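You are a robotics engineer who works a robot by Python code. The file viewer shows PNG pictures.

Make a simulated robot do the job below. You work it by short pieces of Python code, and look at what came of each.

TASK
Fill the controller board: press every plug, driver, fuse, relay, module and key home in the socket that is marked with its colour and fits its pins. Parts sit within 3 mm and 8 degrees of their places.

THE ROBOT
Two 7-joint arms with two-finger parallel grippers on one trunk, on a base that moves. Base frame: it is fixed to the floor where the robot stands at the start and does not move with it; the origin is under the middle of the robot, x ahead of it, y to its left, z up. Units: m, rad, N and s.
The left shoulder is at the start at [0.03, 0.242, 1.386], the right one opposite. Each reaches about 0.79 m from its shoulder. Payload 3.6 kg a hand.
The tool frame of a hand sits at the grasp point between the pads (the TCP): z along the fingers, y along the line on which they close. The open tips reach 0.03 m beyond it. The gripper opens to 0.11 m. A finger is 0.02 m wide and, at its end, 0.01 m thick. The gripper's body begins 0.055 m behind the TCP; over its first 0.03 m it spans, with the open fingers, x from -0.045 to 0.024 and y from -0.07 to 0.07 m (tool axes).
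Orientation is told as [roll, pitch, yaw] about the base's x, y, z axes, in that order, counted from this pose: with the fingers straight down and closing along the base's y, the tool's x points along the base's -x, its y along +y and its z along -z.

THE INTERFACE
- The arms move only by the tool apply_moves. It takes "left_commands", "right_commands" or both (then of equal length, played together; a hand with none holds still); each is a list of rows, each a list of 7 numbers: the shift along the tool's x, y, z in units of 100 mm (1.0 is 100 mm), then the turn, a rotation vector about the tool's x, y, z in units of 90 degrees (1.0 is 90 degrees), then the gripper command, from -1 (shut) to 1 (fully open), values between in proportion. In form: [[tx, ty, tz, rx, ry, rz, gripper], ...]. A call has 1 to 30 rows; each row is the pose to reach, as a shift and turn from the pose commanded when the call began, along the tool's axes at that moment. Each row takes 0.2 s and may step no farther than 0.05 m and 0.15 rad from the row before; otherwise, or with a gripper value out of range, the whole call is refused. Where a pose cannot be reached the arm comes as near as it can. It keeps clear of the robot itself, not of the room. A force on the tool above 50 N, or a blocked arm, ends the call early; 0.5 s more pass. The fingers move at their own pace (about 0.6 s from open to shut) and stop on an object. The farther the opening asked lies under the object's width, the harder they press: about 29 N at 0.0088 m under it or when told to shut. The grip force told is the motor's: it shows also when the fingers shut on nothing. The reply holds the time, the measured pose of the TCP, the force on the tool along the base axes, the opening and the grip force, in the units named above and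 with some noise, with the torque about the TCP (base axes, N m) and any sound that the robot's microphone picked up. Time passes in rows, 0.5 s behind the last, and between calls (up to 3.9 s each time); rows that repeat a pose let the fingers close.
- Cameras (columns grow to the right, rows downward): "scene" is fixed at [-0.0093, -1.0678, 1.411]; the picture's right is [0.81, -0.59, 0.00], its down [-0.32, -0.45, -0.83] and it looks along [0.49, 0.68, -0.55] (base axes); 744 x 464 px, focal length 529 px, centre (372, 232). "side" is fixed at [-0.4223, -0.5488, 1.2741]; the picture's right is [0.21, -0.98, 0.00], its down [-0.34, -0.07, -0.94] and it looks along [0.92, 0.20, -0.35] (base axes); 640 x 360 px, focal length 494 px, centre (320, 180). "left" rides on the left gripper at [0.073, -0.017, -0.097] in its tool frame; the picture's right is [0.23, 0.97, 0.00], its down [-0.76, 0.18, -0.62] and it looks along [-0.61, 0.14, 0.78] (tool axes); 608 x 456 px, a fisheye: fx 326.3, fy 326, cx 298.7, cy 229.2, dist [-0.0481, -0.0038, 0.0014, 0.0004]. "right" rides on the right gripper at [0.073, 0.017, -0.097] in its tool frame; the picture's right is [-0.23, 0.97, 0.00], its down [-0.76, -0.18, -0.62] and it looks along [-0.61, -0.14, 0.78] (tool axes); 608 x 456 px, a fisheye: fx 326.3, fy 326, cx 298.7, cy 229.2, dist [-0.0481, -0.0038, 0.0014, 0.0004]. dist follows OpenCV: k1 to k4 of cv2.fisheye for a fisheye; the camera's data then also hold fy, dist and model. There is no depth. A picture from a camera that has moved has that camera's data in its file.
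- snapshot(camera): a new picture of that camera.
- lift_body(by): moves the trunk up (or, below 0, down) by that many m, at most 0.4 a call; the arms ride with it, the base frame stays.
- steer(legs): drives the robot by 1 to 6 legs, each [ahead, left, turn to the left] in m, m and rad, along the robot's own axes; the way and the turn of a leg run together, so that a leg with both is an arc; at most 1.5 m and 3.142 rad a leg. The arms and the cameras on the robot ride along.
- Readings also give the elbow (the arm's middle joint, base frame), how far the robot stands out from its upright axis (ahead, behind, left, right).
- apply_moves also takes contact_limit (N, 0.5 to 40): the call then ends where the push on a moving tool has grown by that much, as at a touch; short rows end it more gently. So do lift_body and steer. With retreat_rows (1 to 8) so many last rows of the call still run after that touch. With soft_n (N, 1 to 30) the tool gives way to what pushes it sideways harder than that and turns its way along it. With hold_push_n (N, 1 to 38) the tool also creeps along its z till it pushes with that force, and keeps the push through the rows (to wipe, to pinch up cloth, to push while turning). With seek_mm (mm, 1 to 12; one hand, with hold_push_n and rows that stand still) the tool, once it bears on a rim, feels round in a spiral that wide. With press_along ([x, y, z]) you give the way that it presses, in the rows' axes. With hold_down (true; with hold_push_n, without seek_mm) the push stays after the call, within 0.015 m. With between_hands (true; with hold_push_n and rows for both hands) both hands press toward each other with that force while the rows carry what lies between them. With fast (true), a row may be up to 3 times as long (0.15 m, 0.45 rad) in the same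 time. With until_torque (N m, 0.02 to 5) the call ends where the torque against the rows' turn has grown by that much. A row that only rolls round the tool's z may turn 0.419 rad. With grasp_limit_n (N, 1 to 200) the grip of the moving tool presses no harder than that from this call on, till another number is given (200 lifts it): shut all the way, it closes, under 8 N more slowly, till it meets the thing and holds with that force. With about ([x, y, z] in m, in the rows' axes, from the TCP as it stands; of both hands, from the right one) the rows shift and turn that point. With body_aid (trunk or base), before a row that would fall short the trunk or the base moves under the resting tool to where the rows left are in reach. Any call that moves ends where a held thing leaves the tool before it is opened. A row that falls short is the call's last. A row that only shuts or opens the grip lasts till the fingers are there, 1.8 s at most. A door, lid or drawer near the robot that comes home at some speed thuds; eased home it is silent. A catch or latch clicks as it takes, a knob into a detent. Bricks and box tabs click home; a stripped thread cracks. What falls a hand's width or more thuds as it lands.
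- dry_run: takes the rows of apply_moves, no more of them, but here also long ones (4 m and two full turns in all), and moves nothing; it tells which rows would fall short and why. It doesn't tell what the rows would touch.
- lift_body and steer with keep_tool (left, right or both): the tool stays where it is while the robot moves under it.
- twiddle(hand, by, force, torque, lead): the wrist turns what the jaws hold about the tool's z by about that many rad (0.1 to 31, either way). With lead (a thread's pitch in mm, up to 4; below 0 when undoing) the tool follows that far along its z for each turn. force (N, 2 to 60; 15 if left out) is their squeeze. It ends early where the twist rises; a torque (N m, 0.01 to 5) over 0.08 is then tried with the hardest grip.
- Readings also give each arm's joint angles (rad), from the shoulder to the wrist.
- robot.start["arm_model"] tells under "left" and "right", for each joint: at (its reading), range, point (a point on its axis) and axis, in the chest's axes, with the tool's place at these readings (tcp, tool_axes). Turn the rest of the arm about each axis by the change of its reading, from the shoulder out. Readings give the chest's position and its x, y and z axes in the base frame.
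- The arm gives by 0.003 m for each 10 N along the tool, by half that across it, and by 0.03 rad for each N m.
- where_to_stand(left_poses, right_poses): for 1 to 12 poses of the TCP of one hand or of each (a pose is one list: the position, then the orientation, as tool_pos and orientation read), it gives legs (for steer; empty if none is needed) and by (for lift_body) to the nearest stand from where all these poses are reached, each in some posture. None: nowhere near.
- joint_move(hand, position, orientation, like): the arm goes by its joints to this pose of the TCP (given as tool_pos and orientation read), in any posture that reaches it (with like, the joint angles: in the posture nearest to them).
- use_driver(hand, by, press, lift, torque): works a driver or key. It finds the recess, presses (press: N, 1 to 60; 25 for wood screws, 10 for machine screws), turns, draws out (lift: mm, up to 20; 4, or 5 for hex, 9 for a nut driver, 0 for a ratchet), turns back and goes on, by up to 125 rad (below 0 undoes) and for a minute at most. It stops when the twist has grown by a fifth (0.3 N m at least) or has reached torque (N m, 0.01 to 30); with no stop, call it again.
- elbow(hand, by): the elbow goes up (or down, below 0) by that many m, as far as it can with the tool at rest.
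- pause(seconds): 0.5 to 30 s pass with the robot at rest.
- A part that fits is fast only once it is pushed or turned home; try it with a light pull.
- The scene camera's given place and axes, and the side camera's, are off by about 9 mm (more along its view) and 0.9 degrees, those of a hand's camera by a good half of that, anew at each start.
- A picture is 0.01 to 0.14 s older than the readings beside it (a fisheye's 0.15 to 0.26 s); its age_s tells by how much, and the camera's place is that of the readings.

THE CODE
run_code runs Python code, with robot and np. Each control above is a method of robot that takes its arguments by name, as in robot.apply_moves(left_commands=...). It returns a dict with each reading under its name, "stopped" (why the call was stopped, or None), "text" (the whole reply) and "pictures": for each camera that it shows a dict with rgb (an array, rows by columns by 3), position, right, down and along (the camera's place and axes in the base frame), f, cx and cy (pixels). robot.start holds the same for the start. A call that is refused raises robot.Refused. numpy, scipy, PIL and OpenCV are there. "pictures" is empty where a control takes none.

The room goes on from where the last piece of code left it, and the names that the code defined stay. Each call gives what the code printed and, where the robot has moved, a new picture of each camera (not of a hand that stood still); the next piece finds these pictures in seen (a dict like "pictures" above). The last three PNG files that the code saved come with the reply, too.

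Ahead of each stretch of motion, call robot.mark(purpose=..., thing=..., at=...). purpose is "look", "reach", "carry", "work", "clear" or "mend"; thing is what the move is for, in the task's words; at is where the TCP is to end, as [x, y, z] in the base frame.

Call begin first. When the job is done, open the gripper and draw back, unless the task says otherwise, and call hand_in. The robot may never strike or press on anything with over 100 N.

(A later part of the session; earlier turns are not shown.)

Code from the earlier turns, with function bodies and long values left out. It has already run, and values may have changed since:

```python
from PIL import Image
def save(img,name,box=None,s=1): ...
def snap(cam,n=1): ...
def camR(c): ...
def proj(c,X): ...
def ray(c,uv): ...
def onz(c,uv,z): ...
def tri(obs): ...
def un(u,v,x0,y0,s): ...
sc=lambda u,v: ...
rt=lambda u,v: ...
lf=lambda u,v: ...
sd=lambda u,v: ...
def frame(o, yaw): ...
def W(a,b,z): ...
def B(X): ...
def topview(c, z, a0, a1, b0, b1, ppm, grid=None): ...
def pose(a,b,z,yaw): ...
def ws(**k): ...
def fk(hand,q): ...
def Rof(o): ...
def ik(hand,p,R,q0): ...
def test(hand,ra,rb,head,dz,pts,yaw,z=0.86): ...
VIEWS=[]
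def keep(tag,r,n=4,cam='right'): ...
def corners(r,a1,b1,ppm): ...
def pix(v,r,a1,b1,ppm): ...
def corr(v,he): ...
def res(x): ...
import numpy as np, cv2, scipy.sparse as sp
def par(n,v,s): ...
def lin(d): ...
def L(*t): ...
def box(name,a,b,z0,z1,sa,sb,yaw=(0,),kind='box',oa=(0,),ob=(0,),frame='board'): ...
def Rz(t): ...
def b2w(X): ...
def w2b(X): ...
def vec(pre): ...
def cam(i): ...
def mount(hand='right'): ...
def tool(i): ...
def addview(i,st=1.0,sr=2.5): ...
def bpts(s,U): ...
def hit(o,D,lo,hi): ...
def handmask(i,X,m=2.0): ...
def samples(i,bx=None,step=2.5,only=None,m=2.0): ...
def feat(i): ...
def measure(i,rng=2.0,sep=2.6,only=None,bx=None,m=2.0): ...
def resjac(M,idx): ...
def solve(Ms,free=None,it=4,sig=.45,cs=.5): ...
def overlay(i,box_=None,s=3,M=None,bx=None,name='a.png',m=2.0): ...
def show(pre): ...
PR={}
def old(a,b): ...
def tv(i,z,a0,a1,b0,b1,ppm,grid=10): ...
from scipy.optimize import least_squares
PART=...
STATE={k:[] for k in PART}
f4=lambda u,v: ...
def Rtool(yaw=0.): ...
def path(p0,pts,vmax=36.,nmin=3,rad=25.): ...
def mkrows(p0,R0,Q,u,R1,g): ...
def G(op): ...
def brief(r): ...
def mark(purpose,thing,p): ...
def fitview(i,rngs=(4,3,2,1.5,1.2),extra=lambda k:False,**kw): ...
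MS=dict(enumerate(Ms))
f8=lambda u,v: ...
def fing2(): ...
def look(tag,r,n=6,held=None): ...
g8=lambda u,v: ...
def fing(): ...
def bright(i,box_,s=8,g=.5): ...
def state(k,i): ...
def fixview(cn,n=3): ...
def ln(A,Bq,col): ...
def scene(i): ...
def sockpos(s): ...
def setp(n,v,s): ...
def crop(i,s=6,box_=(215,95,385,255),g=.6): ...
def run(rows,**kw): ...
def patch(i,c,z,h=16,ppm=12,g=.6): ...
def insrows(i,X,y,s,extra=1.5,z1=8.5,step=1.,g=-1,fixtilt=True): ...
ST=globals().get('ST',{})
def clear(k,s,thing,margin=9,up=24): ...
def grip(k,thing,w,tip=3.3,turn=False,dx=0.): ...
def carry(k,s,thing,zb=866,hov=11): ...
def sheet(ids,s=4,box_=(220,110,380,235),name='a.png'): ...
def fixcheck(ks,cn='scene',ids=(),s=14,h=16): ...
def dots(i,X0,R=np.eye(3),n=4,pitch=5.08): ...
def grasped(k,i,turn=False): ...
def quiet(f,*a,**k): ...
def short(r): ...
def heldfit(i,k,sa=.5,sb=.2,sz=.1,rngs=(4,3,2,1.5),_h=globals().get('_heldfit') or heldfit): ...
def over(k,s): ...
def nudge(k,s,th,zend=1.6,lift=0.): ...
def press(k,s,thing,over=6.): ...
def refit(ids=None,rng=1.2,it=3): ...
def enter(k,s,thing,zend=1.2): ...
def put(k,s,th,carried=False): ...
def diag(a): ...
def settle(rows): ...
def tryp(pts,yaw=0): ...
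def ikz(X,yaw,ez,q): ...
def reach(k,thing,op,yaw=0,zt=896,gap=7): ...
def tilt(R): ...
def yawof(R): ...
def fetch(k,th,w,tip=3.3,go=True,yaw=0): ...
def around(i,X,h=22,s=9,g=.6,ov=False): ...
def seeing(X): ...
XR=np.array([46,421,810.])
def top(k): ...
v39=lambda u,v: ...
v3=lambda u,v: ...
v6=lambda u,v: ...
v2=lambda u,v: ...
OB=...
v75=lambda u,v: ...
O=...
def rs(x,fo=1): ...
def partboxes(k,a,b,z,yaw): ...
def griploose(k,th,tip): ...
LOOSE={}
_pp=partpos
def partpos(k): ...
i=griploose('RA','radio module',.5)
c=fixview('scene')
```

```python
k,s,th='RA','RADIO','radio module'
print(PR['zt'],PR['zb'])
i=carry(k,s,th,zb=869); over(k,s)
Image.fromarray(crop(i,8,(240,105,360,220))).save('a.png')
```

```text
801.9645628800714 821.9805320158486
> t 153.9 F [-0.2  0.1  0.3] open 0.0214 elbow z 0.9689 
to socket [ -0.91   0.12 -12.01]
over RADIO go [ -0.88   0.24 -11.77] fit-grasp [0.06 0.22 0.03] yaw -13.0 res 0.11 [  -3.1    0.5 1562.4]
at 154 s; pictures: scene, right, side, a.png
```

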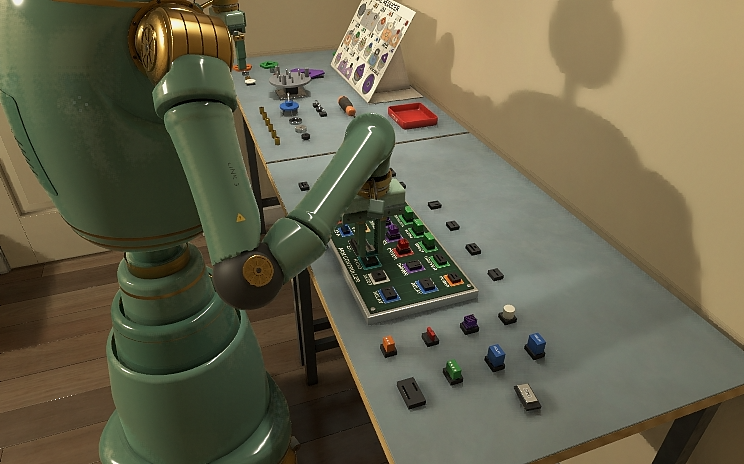

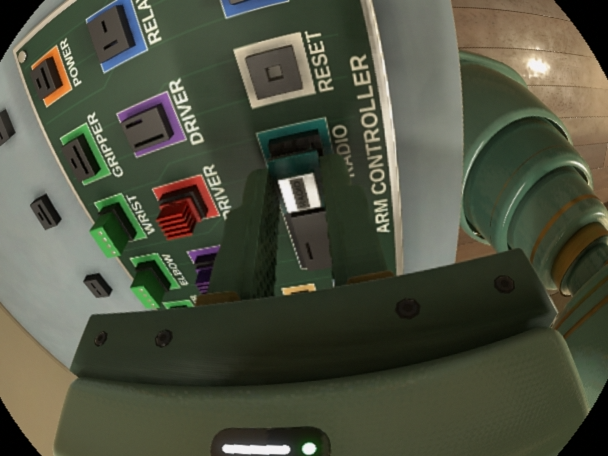

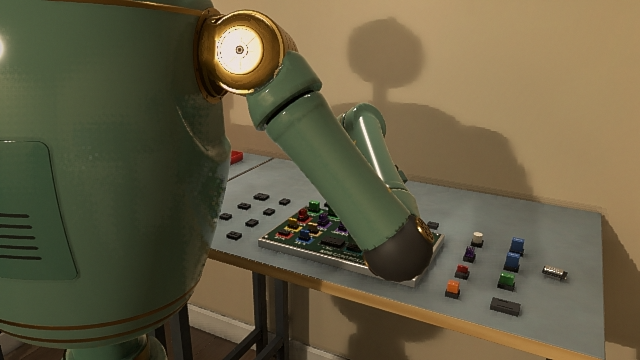

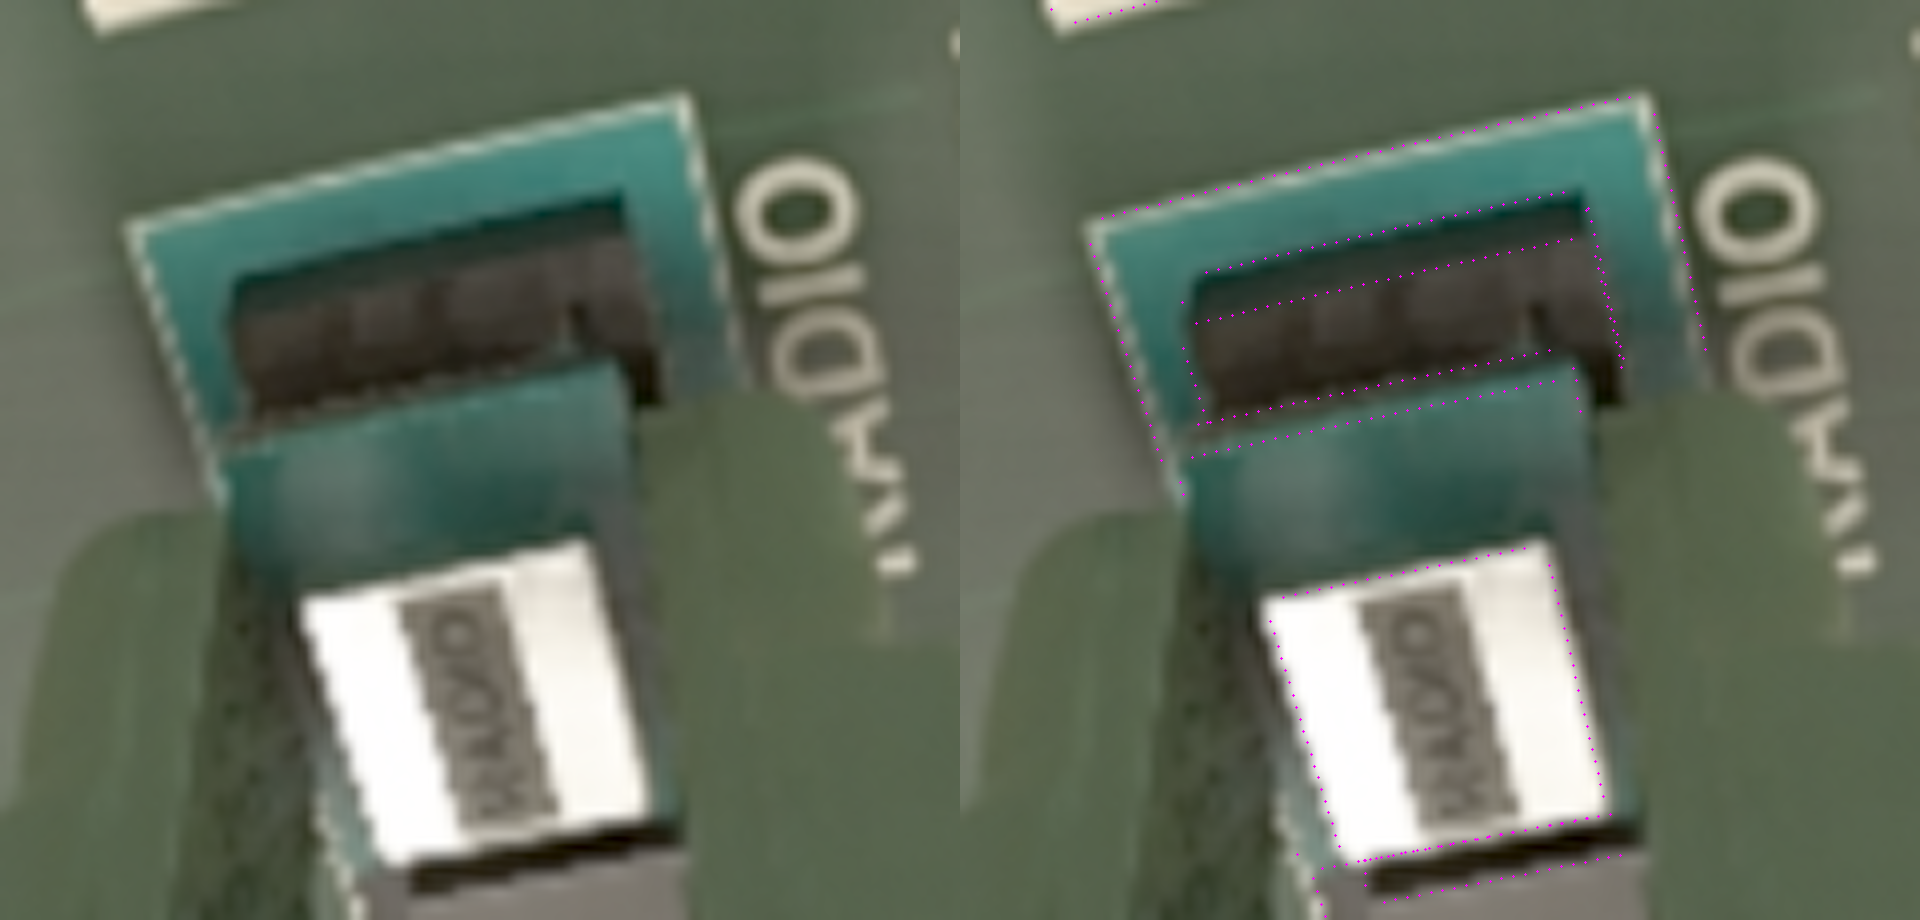

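```python
h=enter(k,s,th); ids=[ST['i']]
if h<5.7 and np.linalg.norm(ST['X']-ST['Xg'])<.8:
    ok,h=press(k,s,th); MS.pop(ST['i']); ids.append(ST['i'])
    if ok: ST['last']=(k,s,th)
sheet(ids,5)
```

```text
> t 156.2 F [-1.3  3.3 -0.1] open 0.0214 elbow z 0.9584 stopped in row 8 (right hand): the force on the tool changed by as much as 
entered [-0.72 -2.86 -3.87] [0.12 0.06 0.02]
> t 157.9 F [-1.5 -1.  13.8] open 0.0214 elbow z 0.9532  heard: snap
pressed [-0.09 -0.02  0.89] [ 0.07 -0.04  0.01]
at 158 s; pictures: scene, right, side, a.png
```

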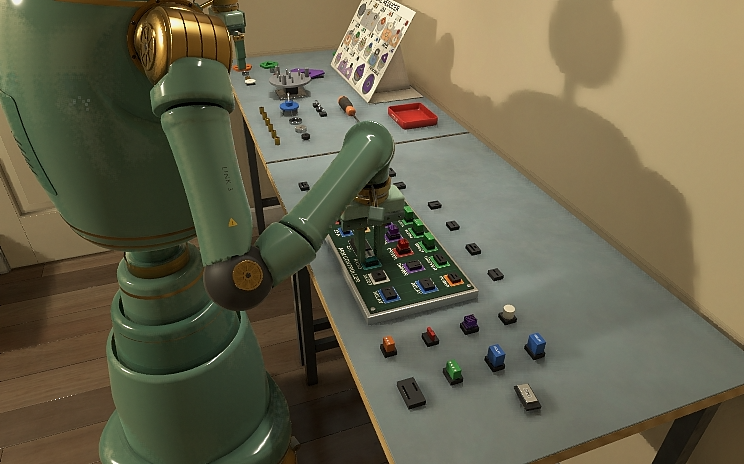

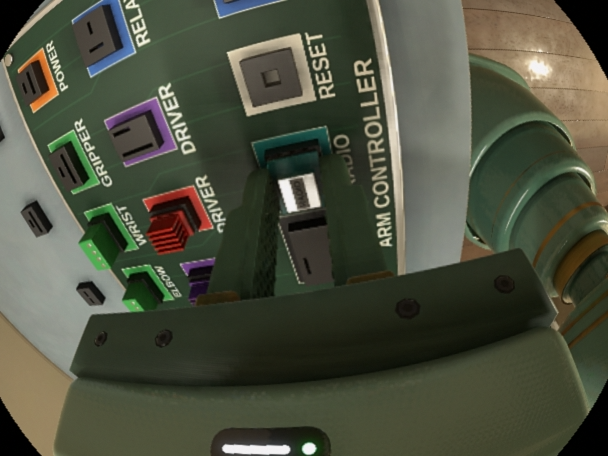

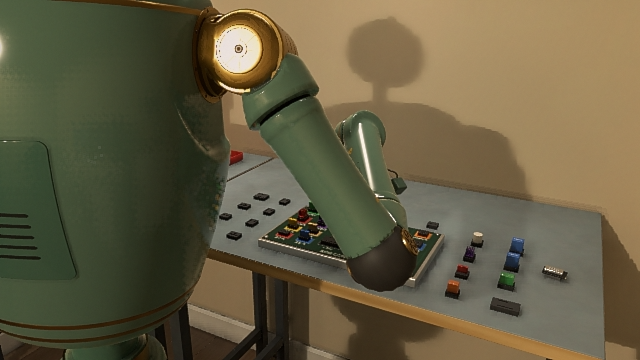

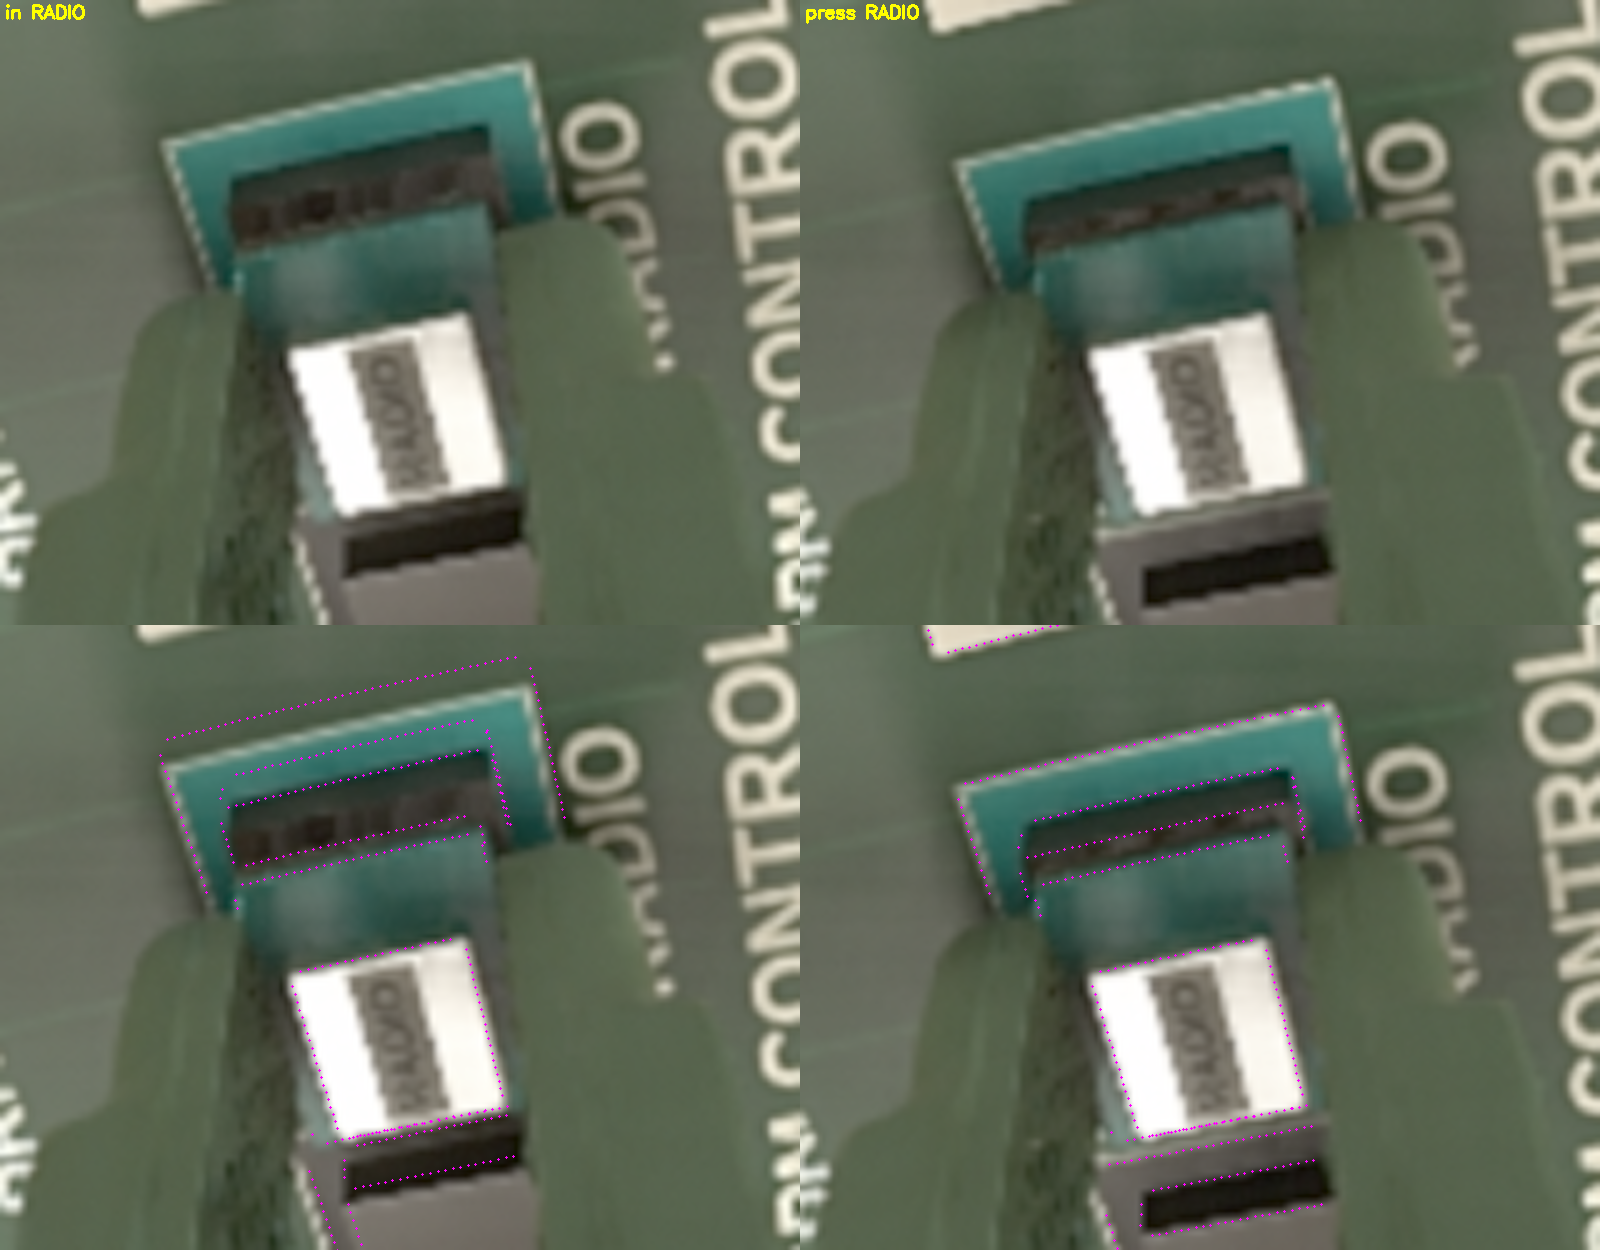

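```python
_fv=globals().get('_fv') or fitview
def fitview(i,rngs=(4,3,2,1.5,1.2),extra=lambda k:False,**kw):
    if len(rngs)<4 or 'dist' not in VIEWS[i]: return _fv(i,rngs,extra,**kw)
    P0=dict(PR); best=None
    for d in[(0,0),(0,2.5),(0,-2.5),(2.5,0),(-2.5,0)]:
        PR.update(P0); PR['v%d_0'%i]+=d[0]; PR['v%d_1'%i]+=d[1]; st=_fv(i,rngs,extra,**kw); sc_=int((np.abs(MS[i]['r'])<.3).sum())
        if best is None or sc_>best[0]: best=(sc_,dict(PR),MS[i],st)
        if st[0][2]<.19: break
    PR.update(best[1]); MS[i]=best[2]; return best[3]
def carry(k,s,thing,zb=869,hov=11,_c=globals().get('_carry') or carry): return _c(k,s,thing,zb,hov)
_carry=carry.__defaults__[-1]
fetch('FR','red 10 A fuse',PR['fu_pa'],3.4,yaw=90); put('FR','F10','red 10 A fuse')
```

```text
> t 159.8 F [-0.6  0.2  0.2] open 0.0301 elbow z 0.9696 
> t 162.3 F [ 0.1  0.4 -0.1] open 0.0168 elbow z 0.9583 
hover FR 81 [(81, 580, 0.16)] part-tool [ -0.92   1.94 -54.06] yaw -8.3 [   7.5   -1.2 1571.7]
> t 163.9 F [0.  0.  0.7] open 0.0044 elbow z 0.9496 
grip 82 [(82, 582, 0.12)] in hand [ 0.2  -0.3  32.88] 0.09 -1575.4
> t 167.6 F [-0.6 -0.4 -0.9] open 0.0044 elbow z 0.9522 
to socket [ 1.07 -0.71 -8.83]
over F10 go [ 1.09 -0.51 -8.85] fit-grasp [0.   0.15 0.  ] yaw -1.5 res 0.1 [  -6.8    1.5 1571.7]
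> t 169.6 F [-0.7  1.9  6.6] open 0.0044 elbow z 0.9481 
entered [-0.02  0.03 -4.74] [-0.    0.09  0.  ]
> t 170.7 F [-2.2 -1.9 16.3] open 0.0044 elbow z 0.9452  heard: snap
pressed [-0.02  0.04  0.44] [-0.    0.08  0.  ]
at 171 s; pictures: scene, right, side, a.png
```

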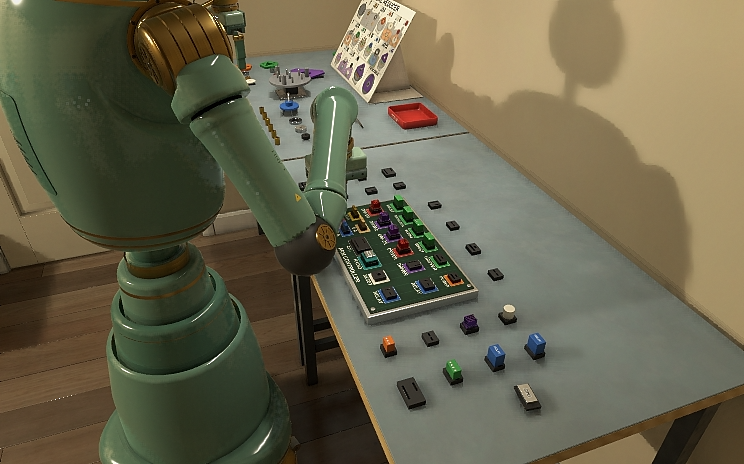

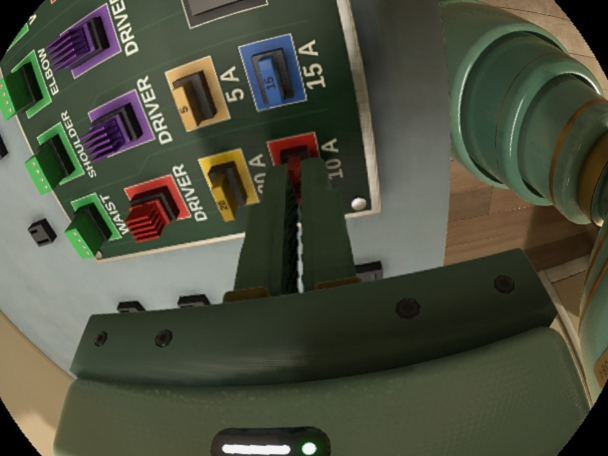

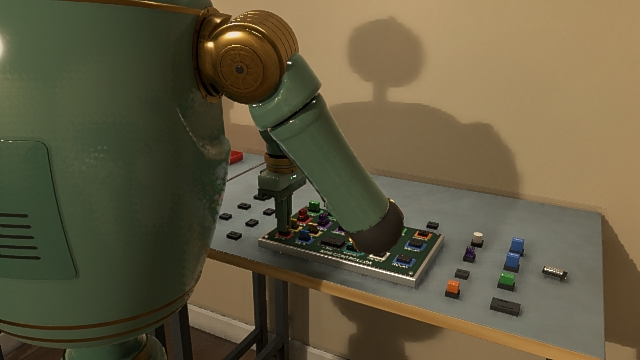

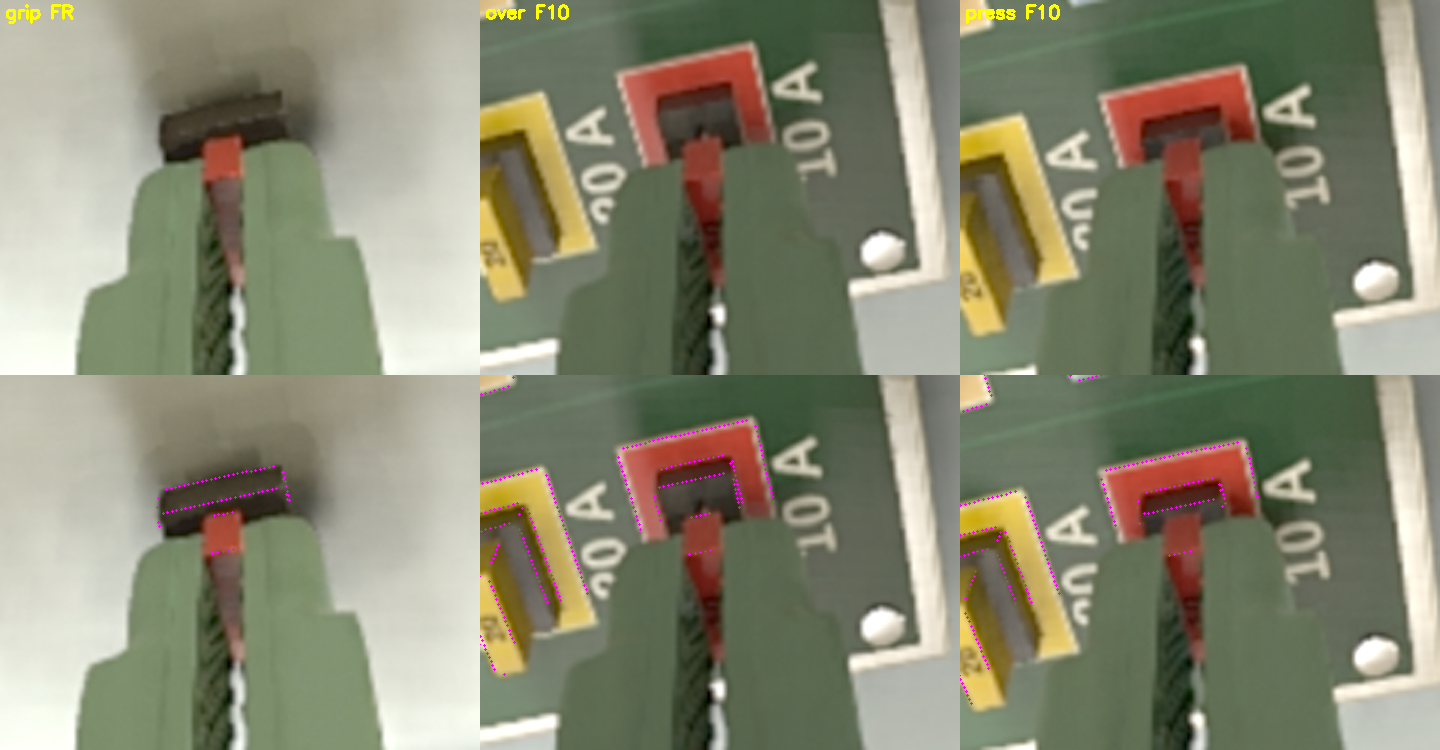

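```python
def carry(k,s,thing,zb=869,hov=12.5): return _carry(k,s,thing,zb,hov)
for n,v,sg in[('cp_pa',22,.4),('cp_pb',40,.6),('cp_uo',2,1.5),('cp_ua',17,1),('cp_ub',29,1.5)]: setp(n,v,sg)
fetch('CP','CPU module',22,go=False,yaw=90); i=ST['i']
refit([i]); show('CP_l'); show('cp_p'); show('cp_u'); diag(i)
Image.fromarray(crop(i,8,(240,90,360,215))).save('a.png')
```

```text
> t 172.7 F [ 1.1  0.3 -0.4] open 0.0135 elbow z 0.9628 
> t 176.8 F [-0.1  0.1 -0.2] open 0.0347 elbow z 1.0152 
hover CP 87 [(87, 202, 0.12)] part-tool [  0.17   0.22 -46.04] yaw -124.0 [   6.8    1.7 1455.7]
{'CP_la': (56.81, 0.34), 'CP_lb': (-379.22, 0.46), 'CP_ly': (-123.95, 3.2)}
{'cp_pa': (22.14, 0.14), 'cp_pb': (40.02, 0.21), 'cp_ph': (4.04, 0.09)}
{'cp_ua': (15.58, 0.1), 'cp_ub': (29.48, 0.68), 'cp_uh': (3.21, 0.35), 'cp_uo': (2.55, 0.39)}
87 hover CP  [  56.7 -379.4  855.7] -cam [-0.2 -0.4 -0.1] -tcp [-0.4 -0.4  0.4] [   5.9    1.9 1456.5] 0.209 0.09
at 177 s; pictures: scene, right, side, a.png
```

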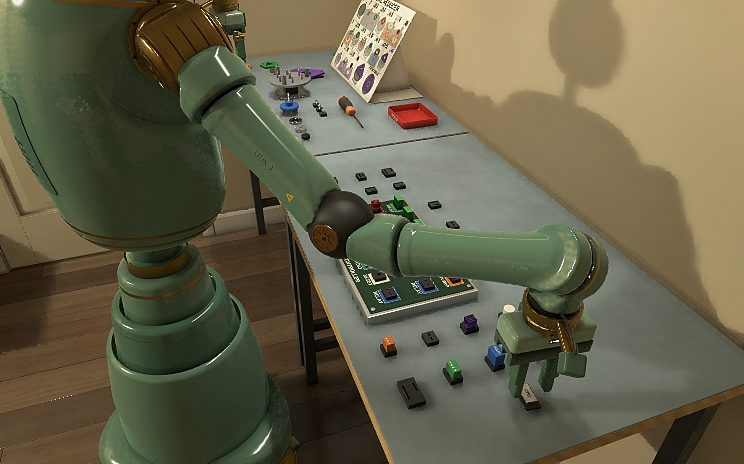

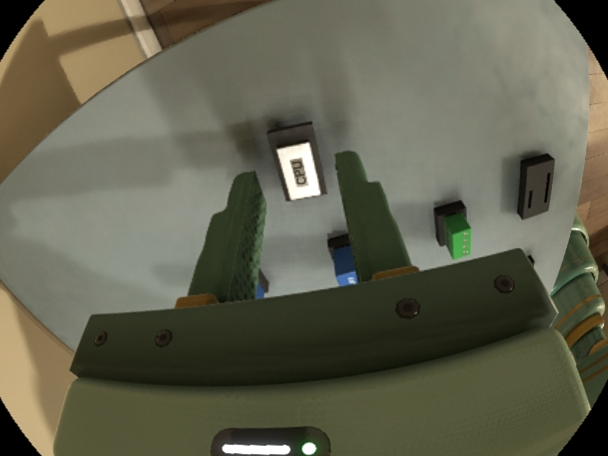

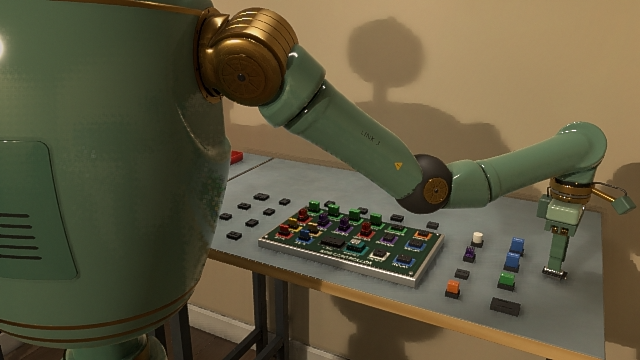

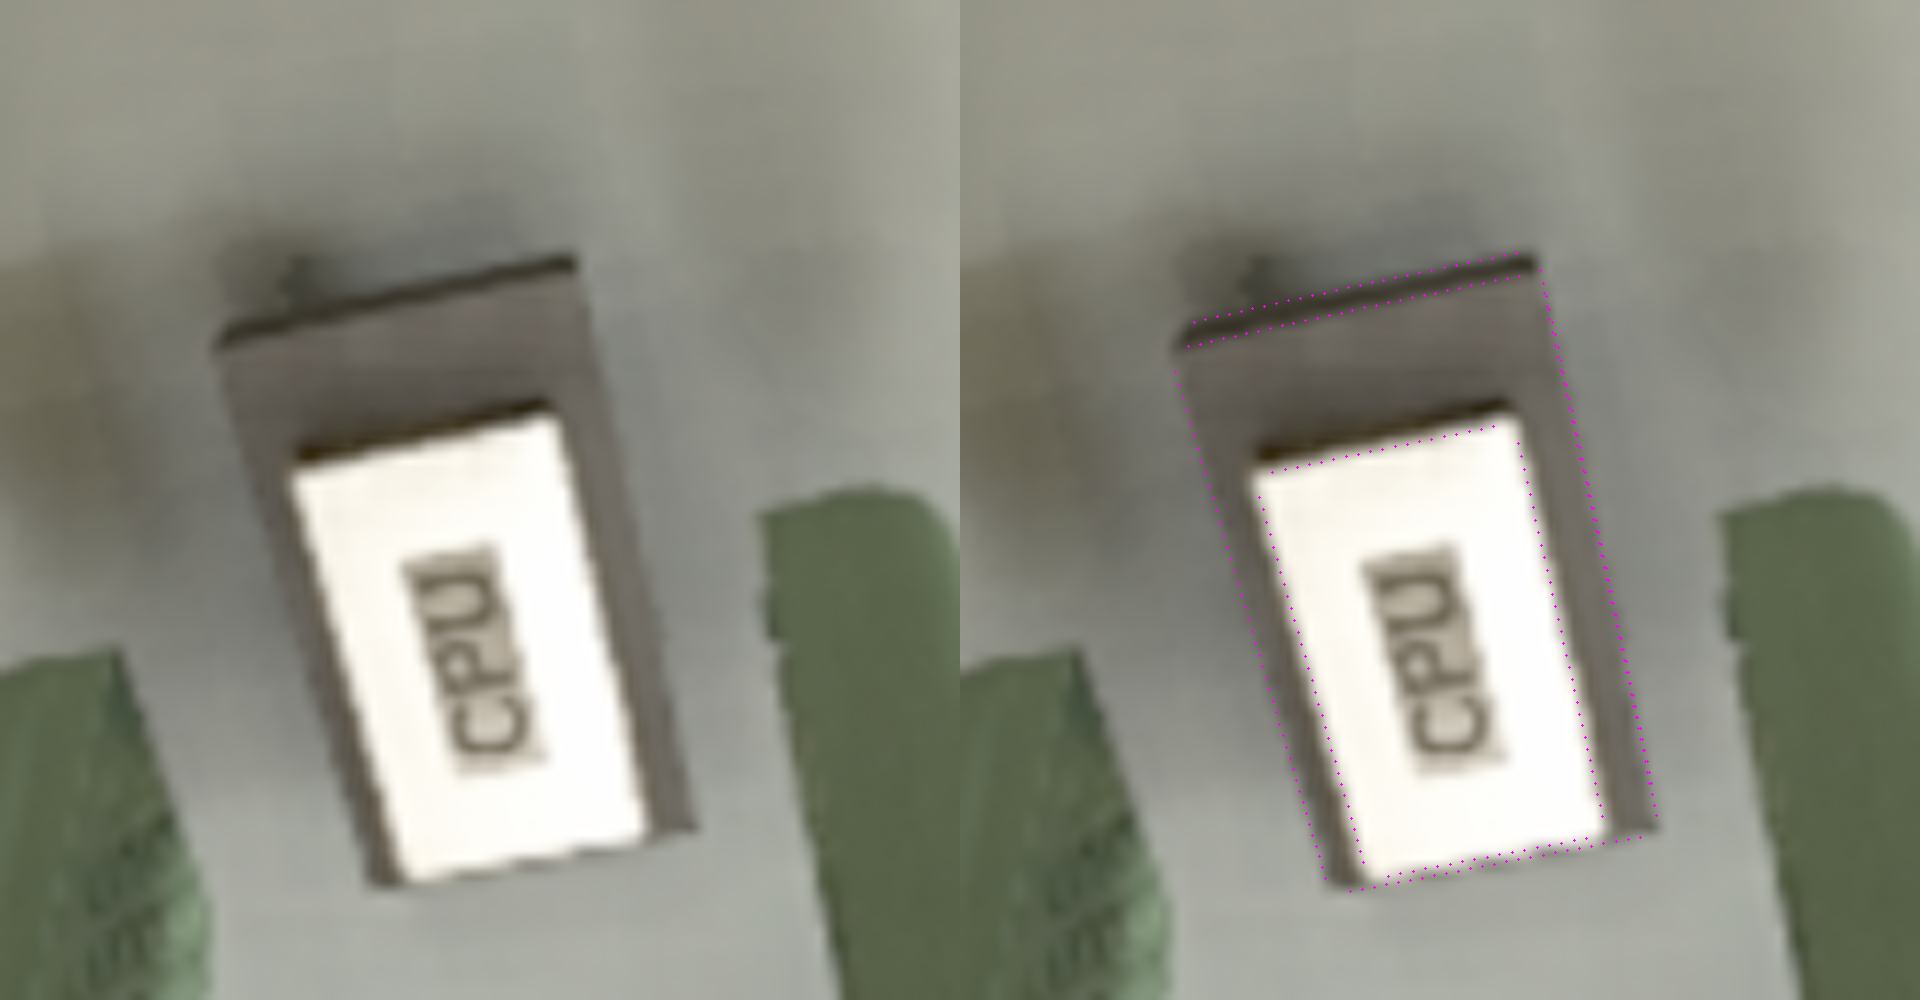

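```python
k,s,th='CP','CPU','CPU module'
i=griploose(k,th,-.5)
if 20<VIEWS[i]['open']*1e3<22.6:
    j=carry(k,s,th,hov=13); over(k,s); sheet([i,j],6,(235,95,365,230))
else: sheet([i],6,(235,95,365,230))
```

```text
> t 178.2 F [ 0.8 -0.2  0.6] open 0.021 elbow z 1.0081 
grip 88 [(88, 158, 0.15)] in hand [-0.13 -0.3  29.59] -0.17 -1571.6
> t 182.1 F [-0.3 -0.5 -0.3] open 0.021 elbow z 0.9536 
to socket [  1.73  -1.2  -14.9 ]
over CPU go [  1.79  -1.25 -14.92] fit-grasp [-0.03 -0.11 -0.02] yaw -5.3 res 0.11 [   0.5    4.5 1569.9]
at 182 s; pictures: scene, right, side, a.png
```

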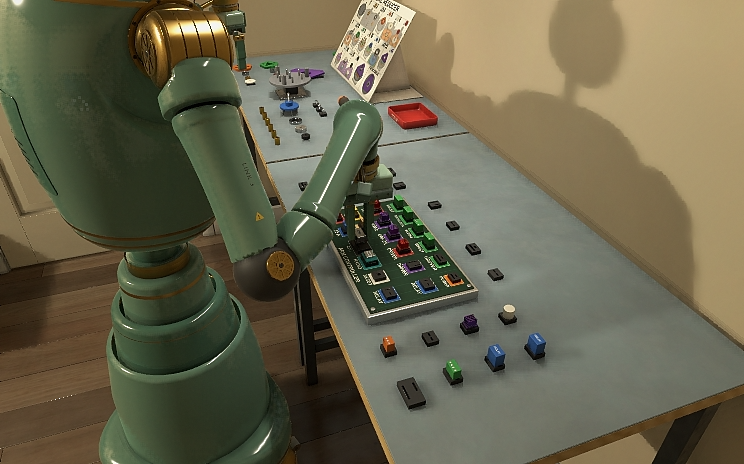

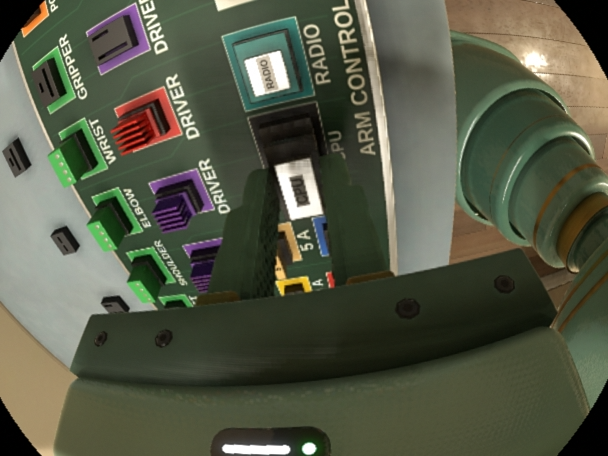

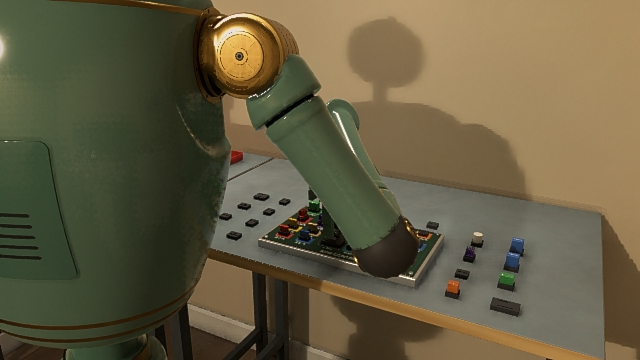

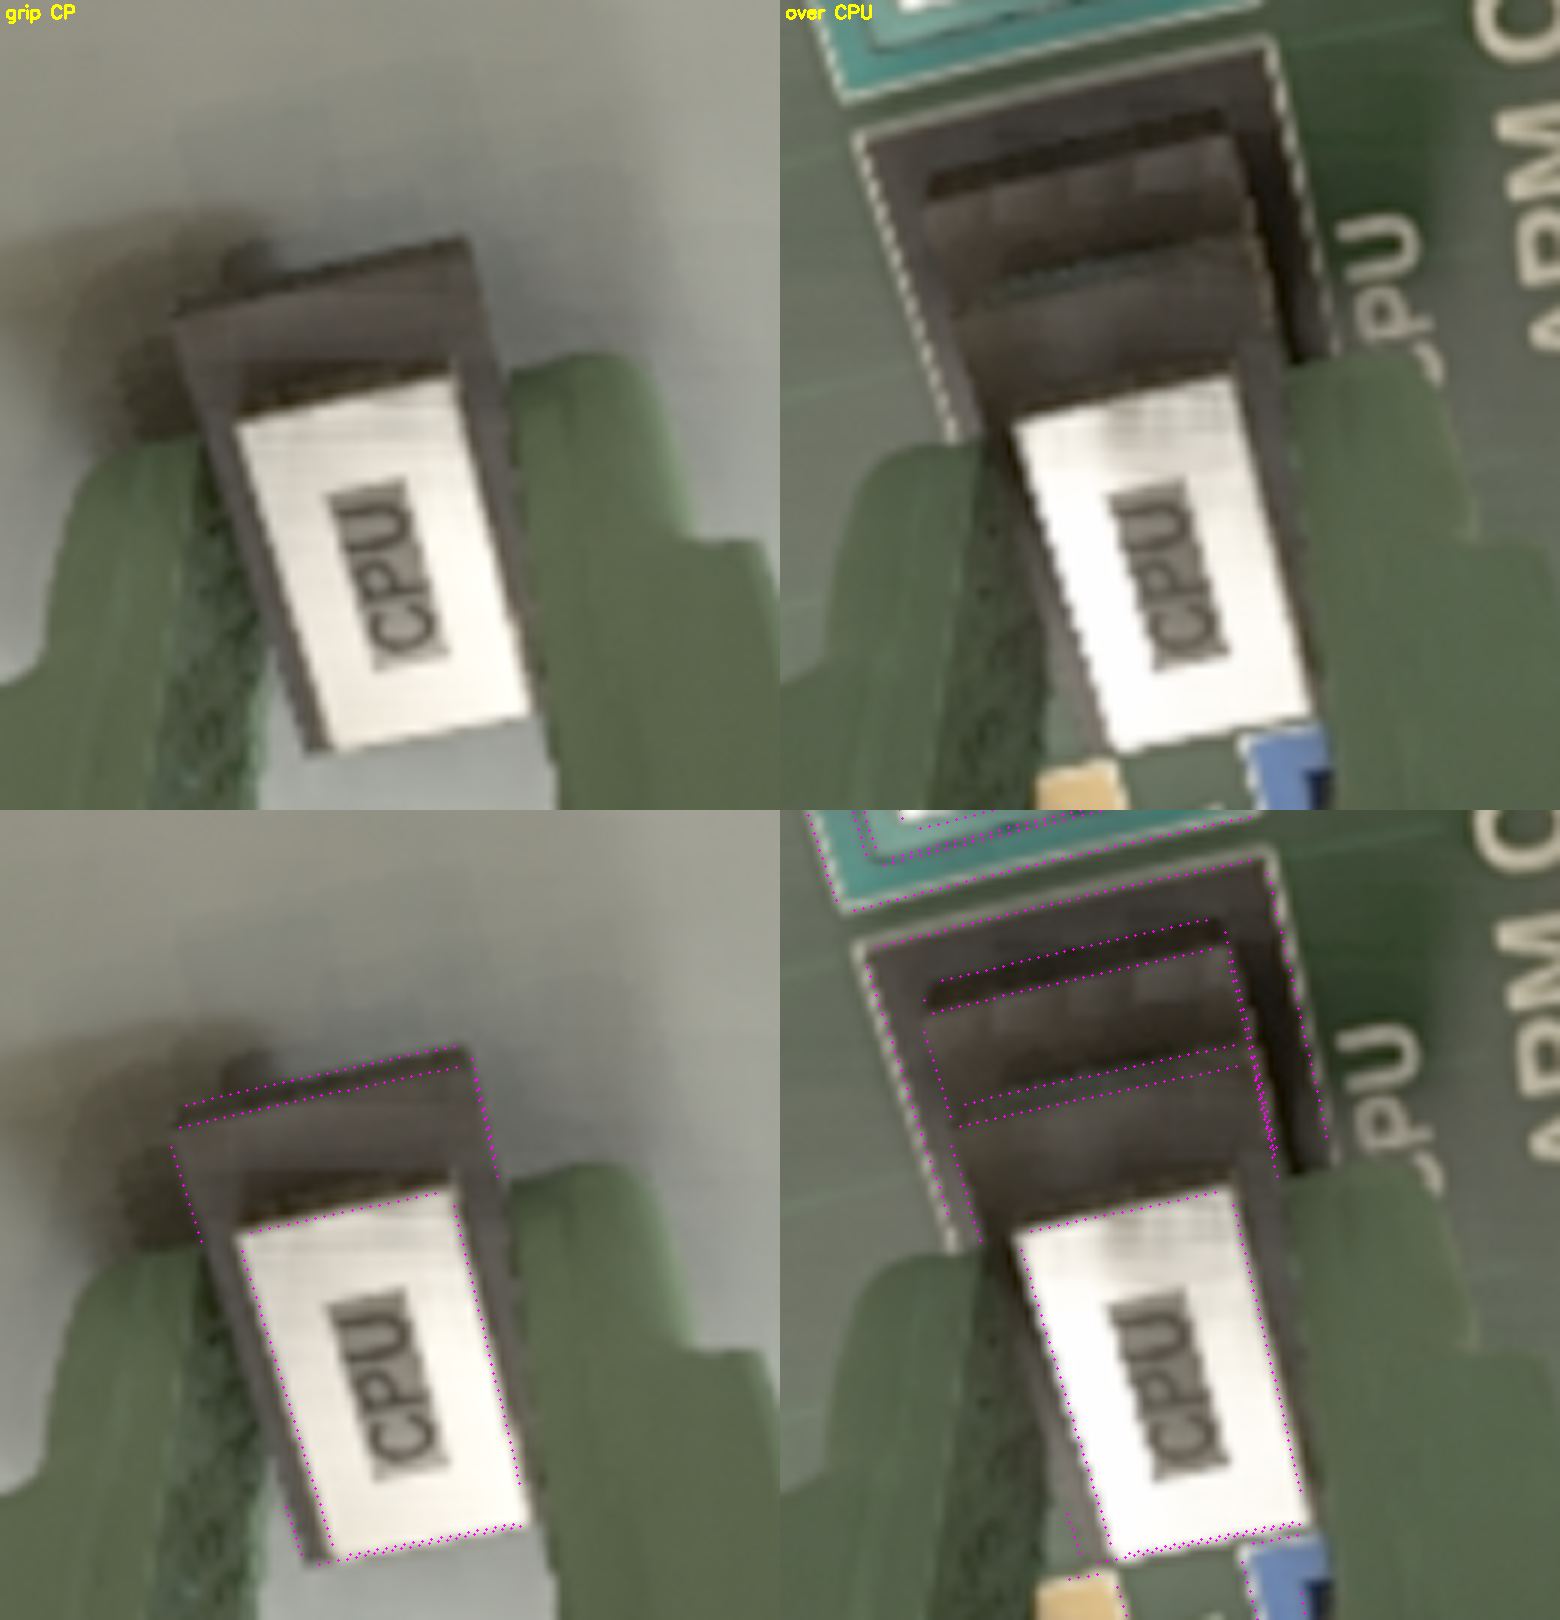

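```python
h=enter(k,s,th); ids=[ST['i']]
if h<5.7 and np.linalg.norm(ST['X']-ST['Xg'])<.8:
    ok,h=press(k,s,th); MS.pop(ST['i']); ids.append(ST['i'])
    if ok: ST['last']=(k,s,th)
sheet(ids,3,(235,95,365,230))
```

```text
> t 184.6 F [-0.6 -0.8  0.4] open 0.021 elbow z 0.9471 stopped in row 8 (right hand): the force on the tool changed by as much as 
entered [ 0.06 -0.02 -4.23] [-0.11 -0.09 -0.02]
> t 185.9 F [ 3.   0.5 18.4] open 0.021 elbow z 0.9435  heard: snap
pressed [ 0.01 -0.   -0.31] [-0.05 -0.07 -0.01]
at 186 s; pictures: scene, right, side, a.png
```

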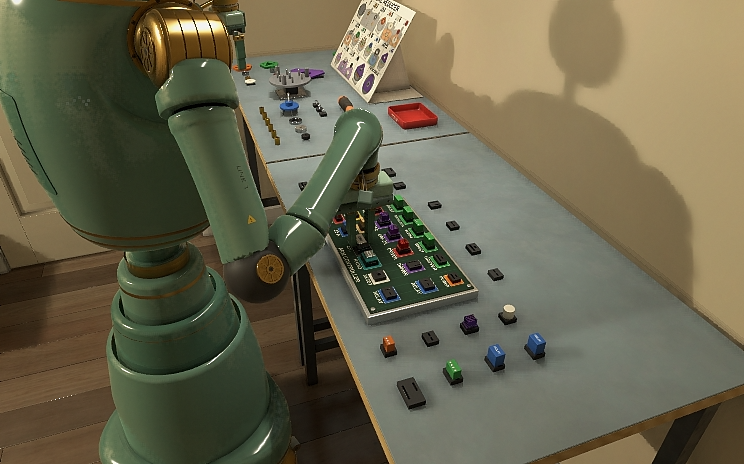

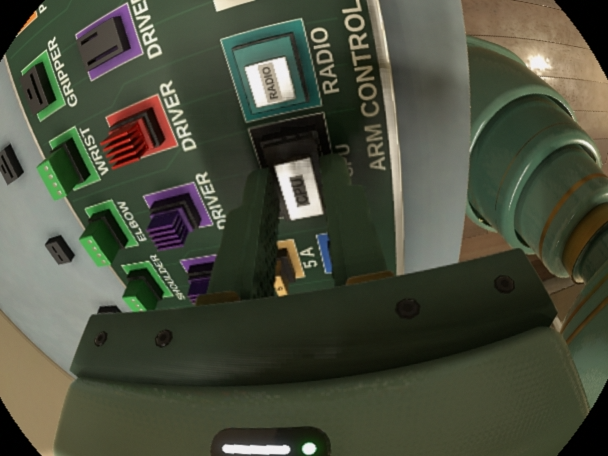

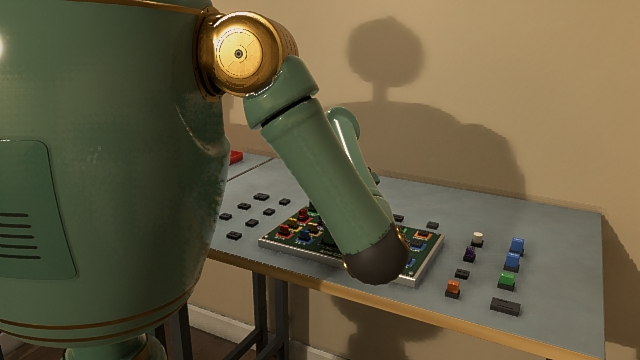

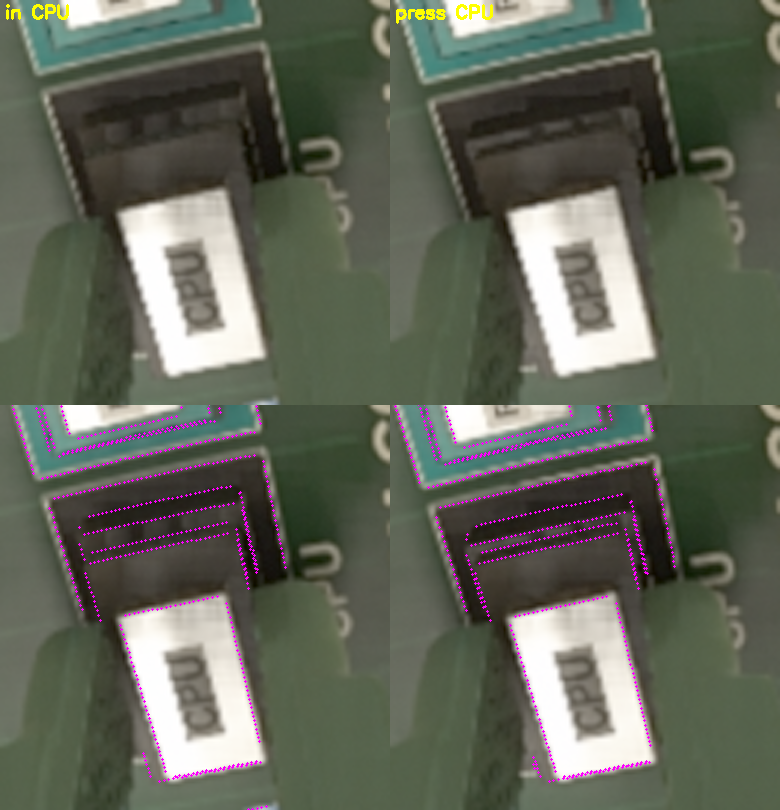

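```python
def carry(k,s,thing,zb=869,hov=12): return _carry(k,s,thing,zb,hov)
fetch('P3','purple driver',16.0,6.5,yaw=90); put('P3','D5','purple driver')
```

```text
> t 188.2 F [ 0.5  0.5 -0.7] open 0.0302 elbow z 0.9583 
> t 191.1 F [-1.1  0.9 -1.3] open 0.0284 elbow z 0.9683 
hover P3 93 [(93, 488, 0.16)] part-tool [ -0.89   1.97 -56.22] yaw 0.2 [  -0.2    1.1 1575.5]
> t 192.5 F [ 0.  -0.4  0.7] open 0.0149 elbow z 0.9575 
grip 94 [(94, 576, 0.15)] in hand [ 0.27 -0.3  37.  ] -0.12 -1567.7
> t 195.0 F [-0.7 -0.3  0.5] open 0.0149 elbow z 0.958 
to socket [  0.9   -0.92 -11.22]
over D5 go [  0.93  -0.85 -11.27] fit-grasp [ 0.    0.08 -0.01] yaw -1.5 res 0.13 [   1.8    2.4 1568. ]
> t 197.1 F [-0.4 -0.   5.8] open 0.0149 elbow z 0.9489 
entered [ 0.1   0.23 -5.09] [-0.   0.1 -0. ]
> t 198.5 F [ 2.8  1.7 13.8] open 0.0149 elbow z 0.9451  heard: snap
pressed [-0.15  0.2   0.14] [-0.   0.1 -0. ]
at 199 s; pictures: scene, right, side, a.png
```

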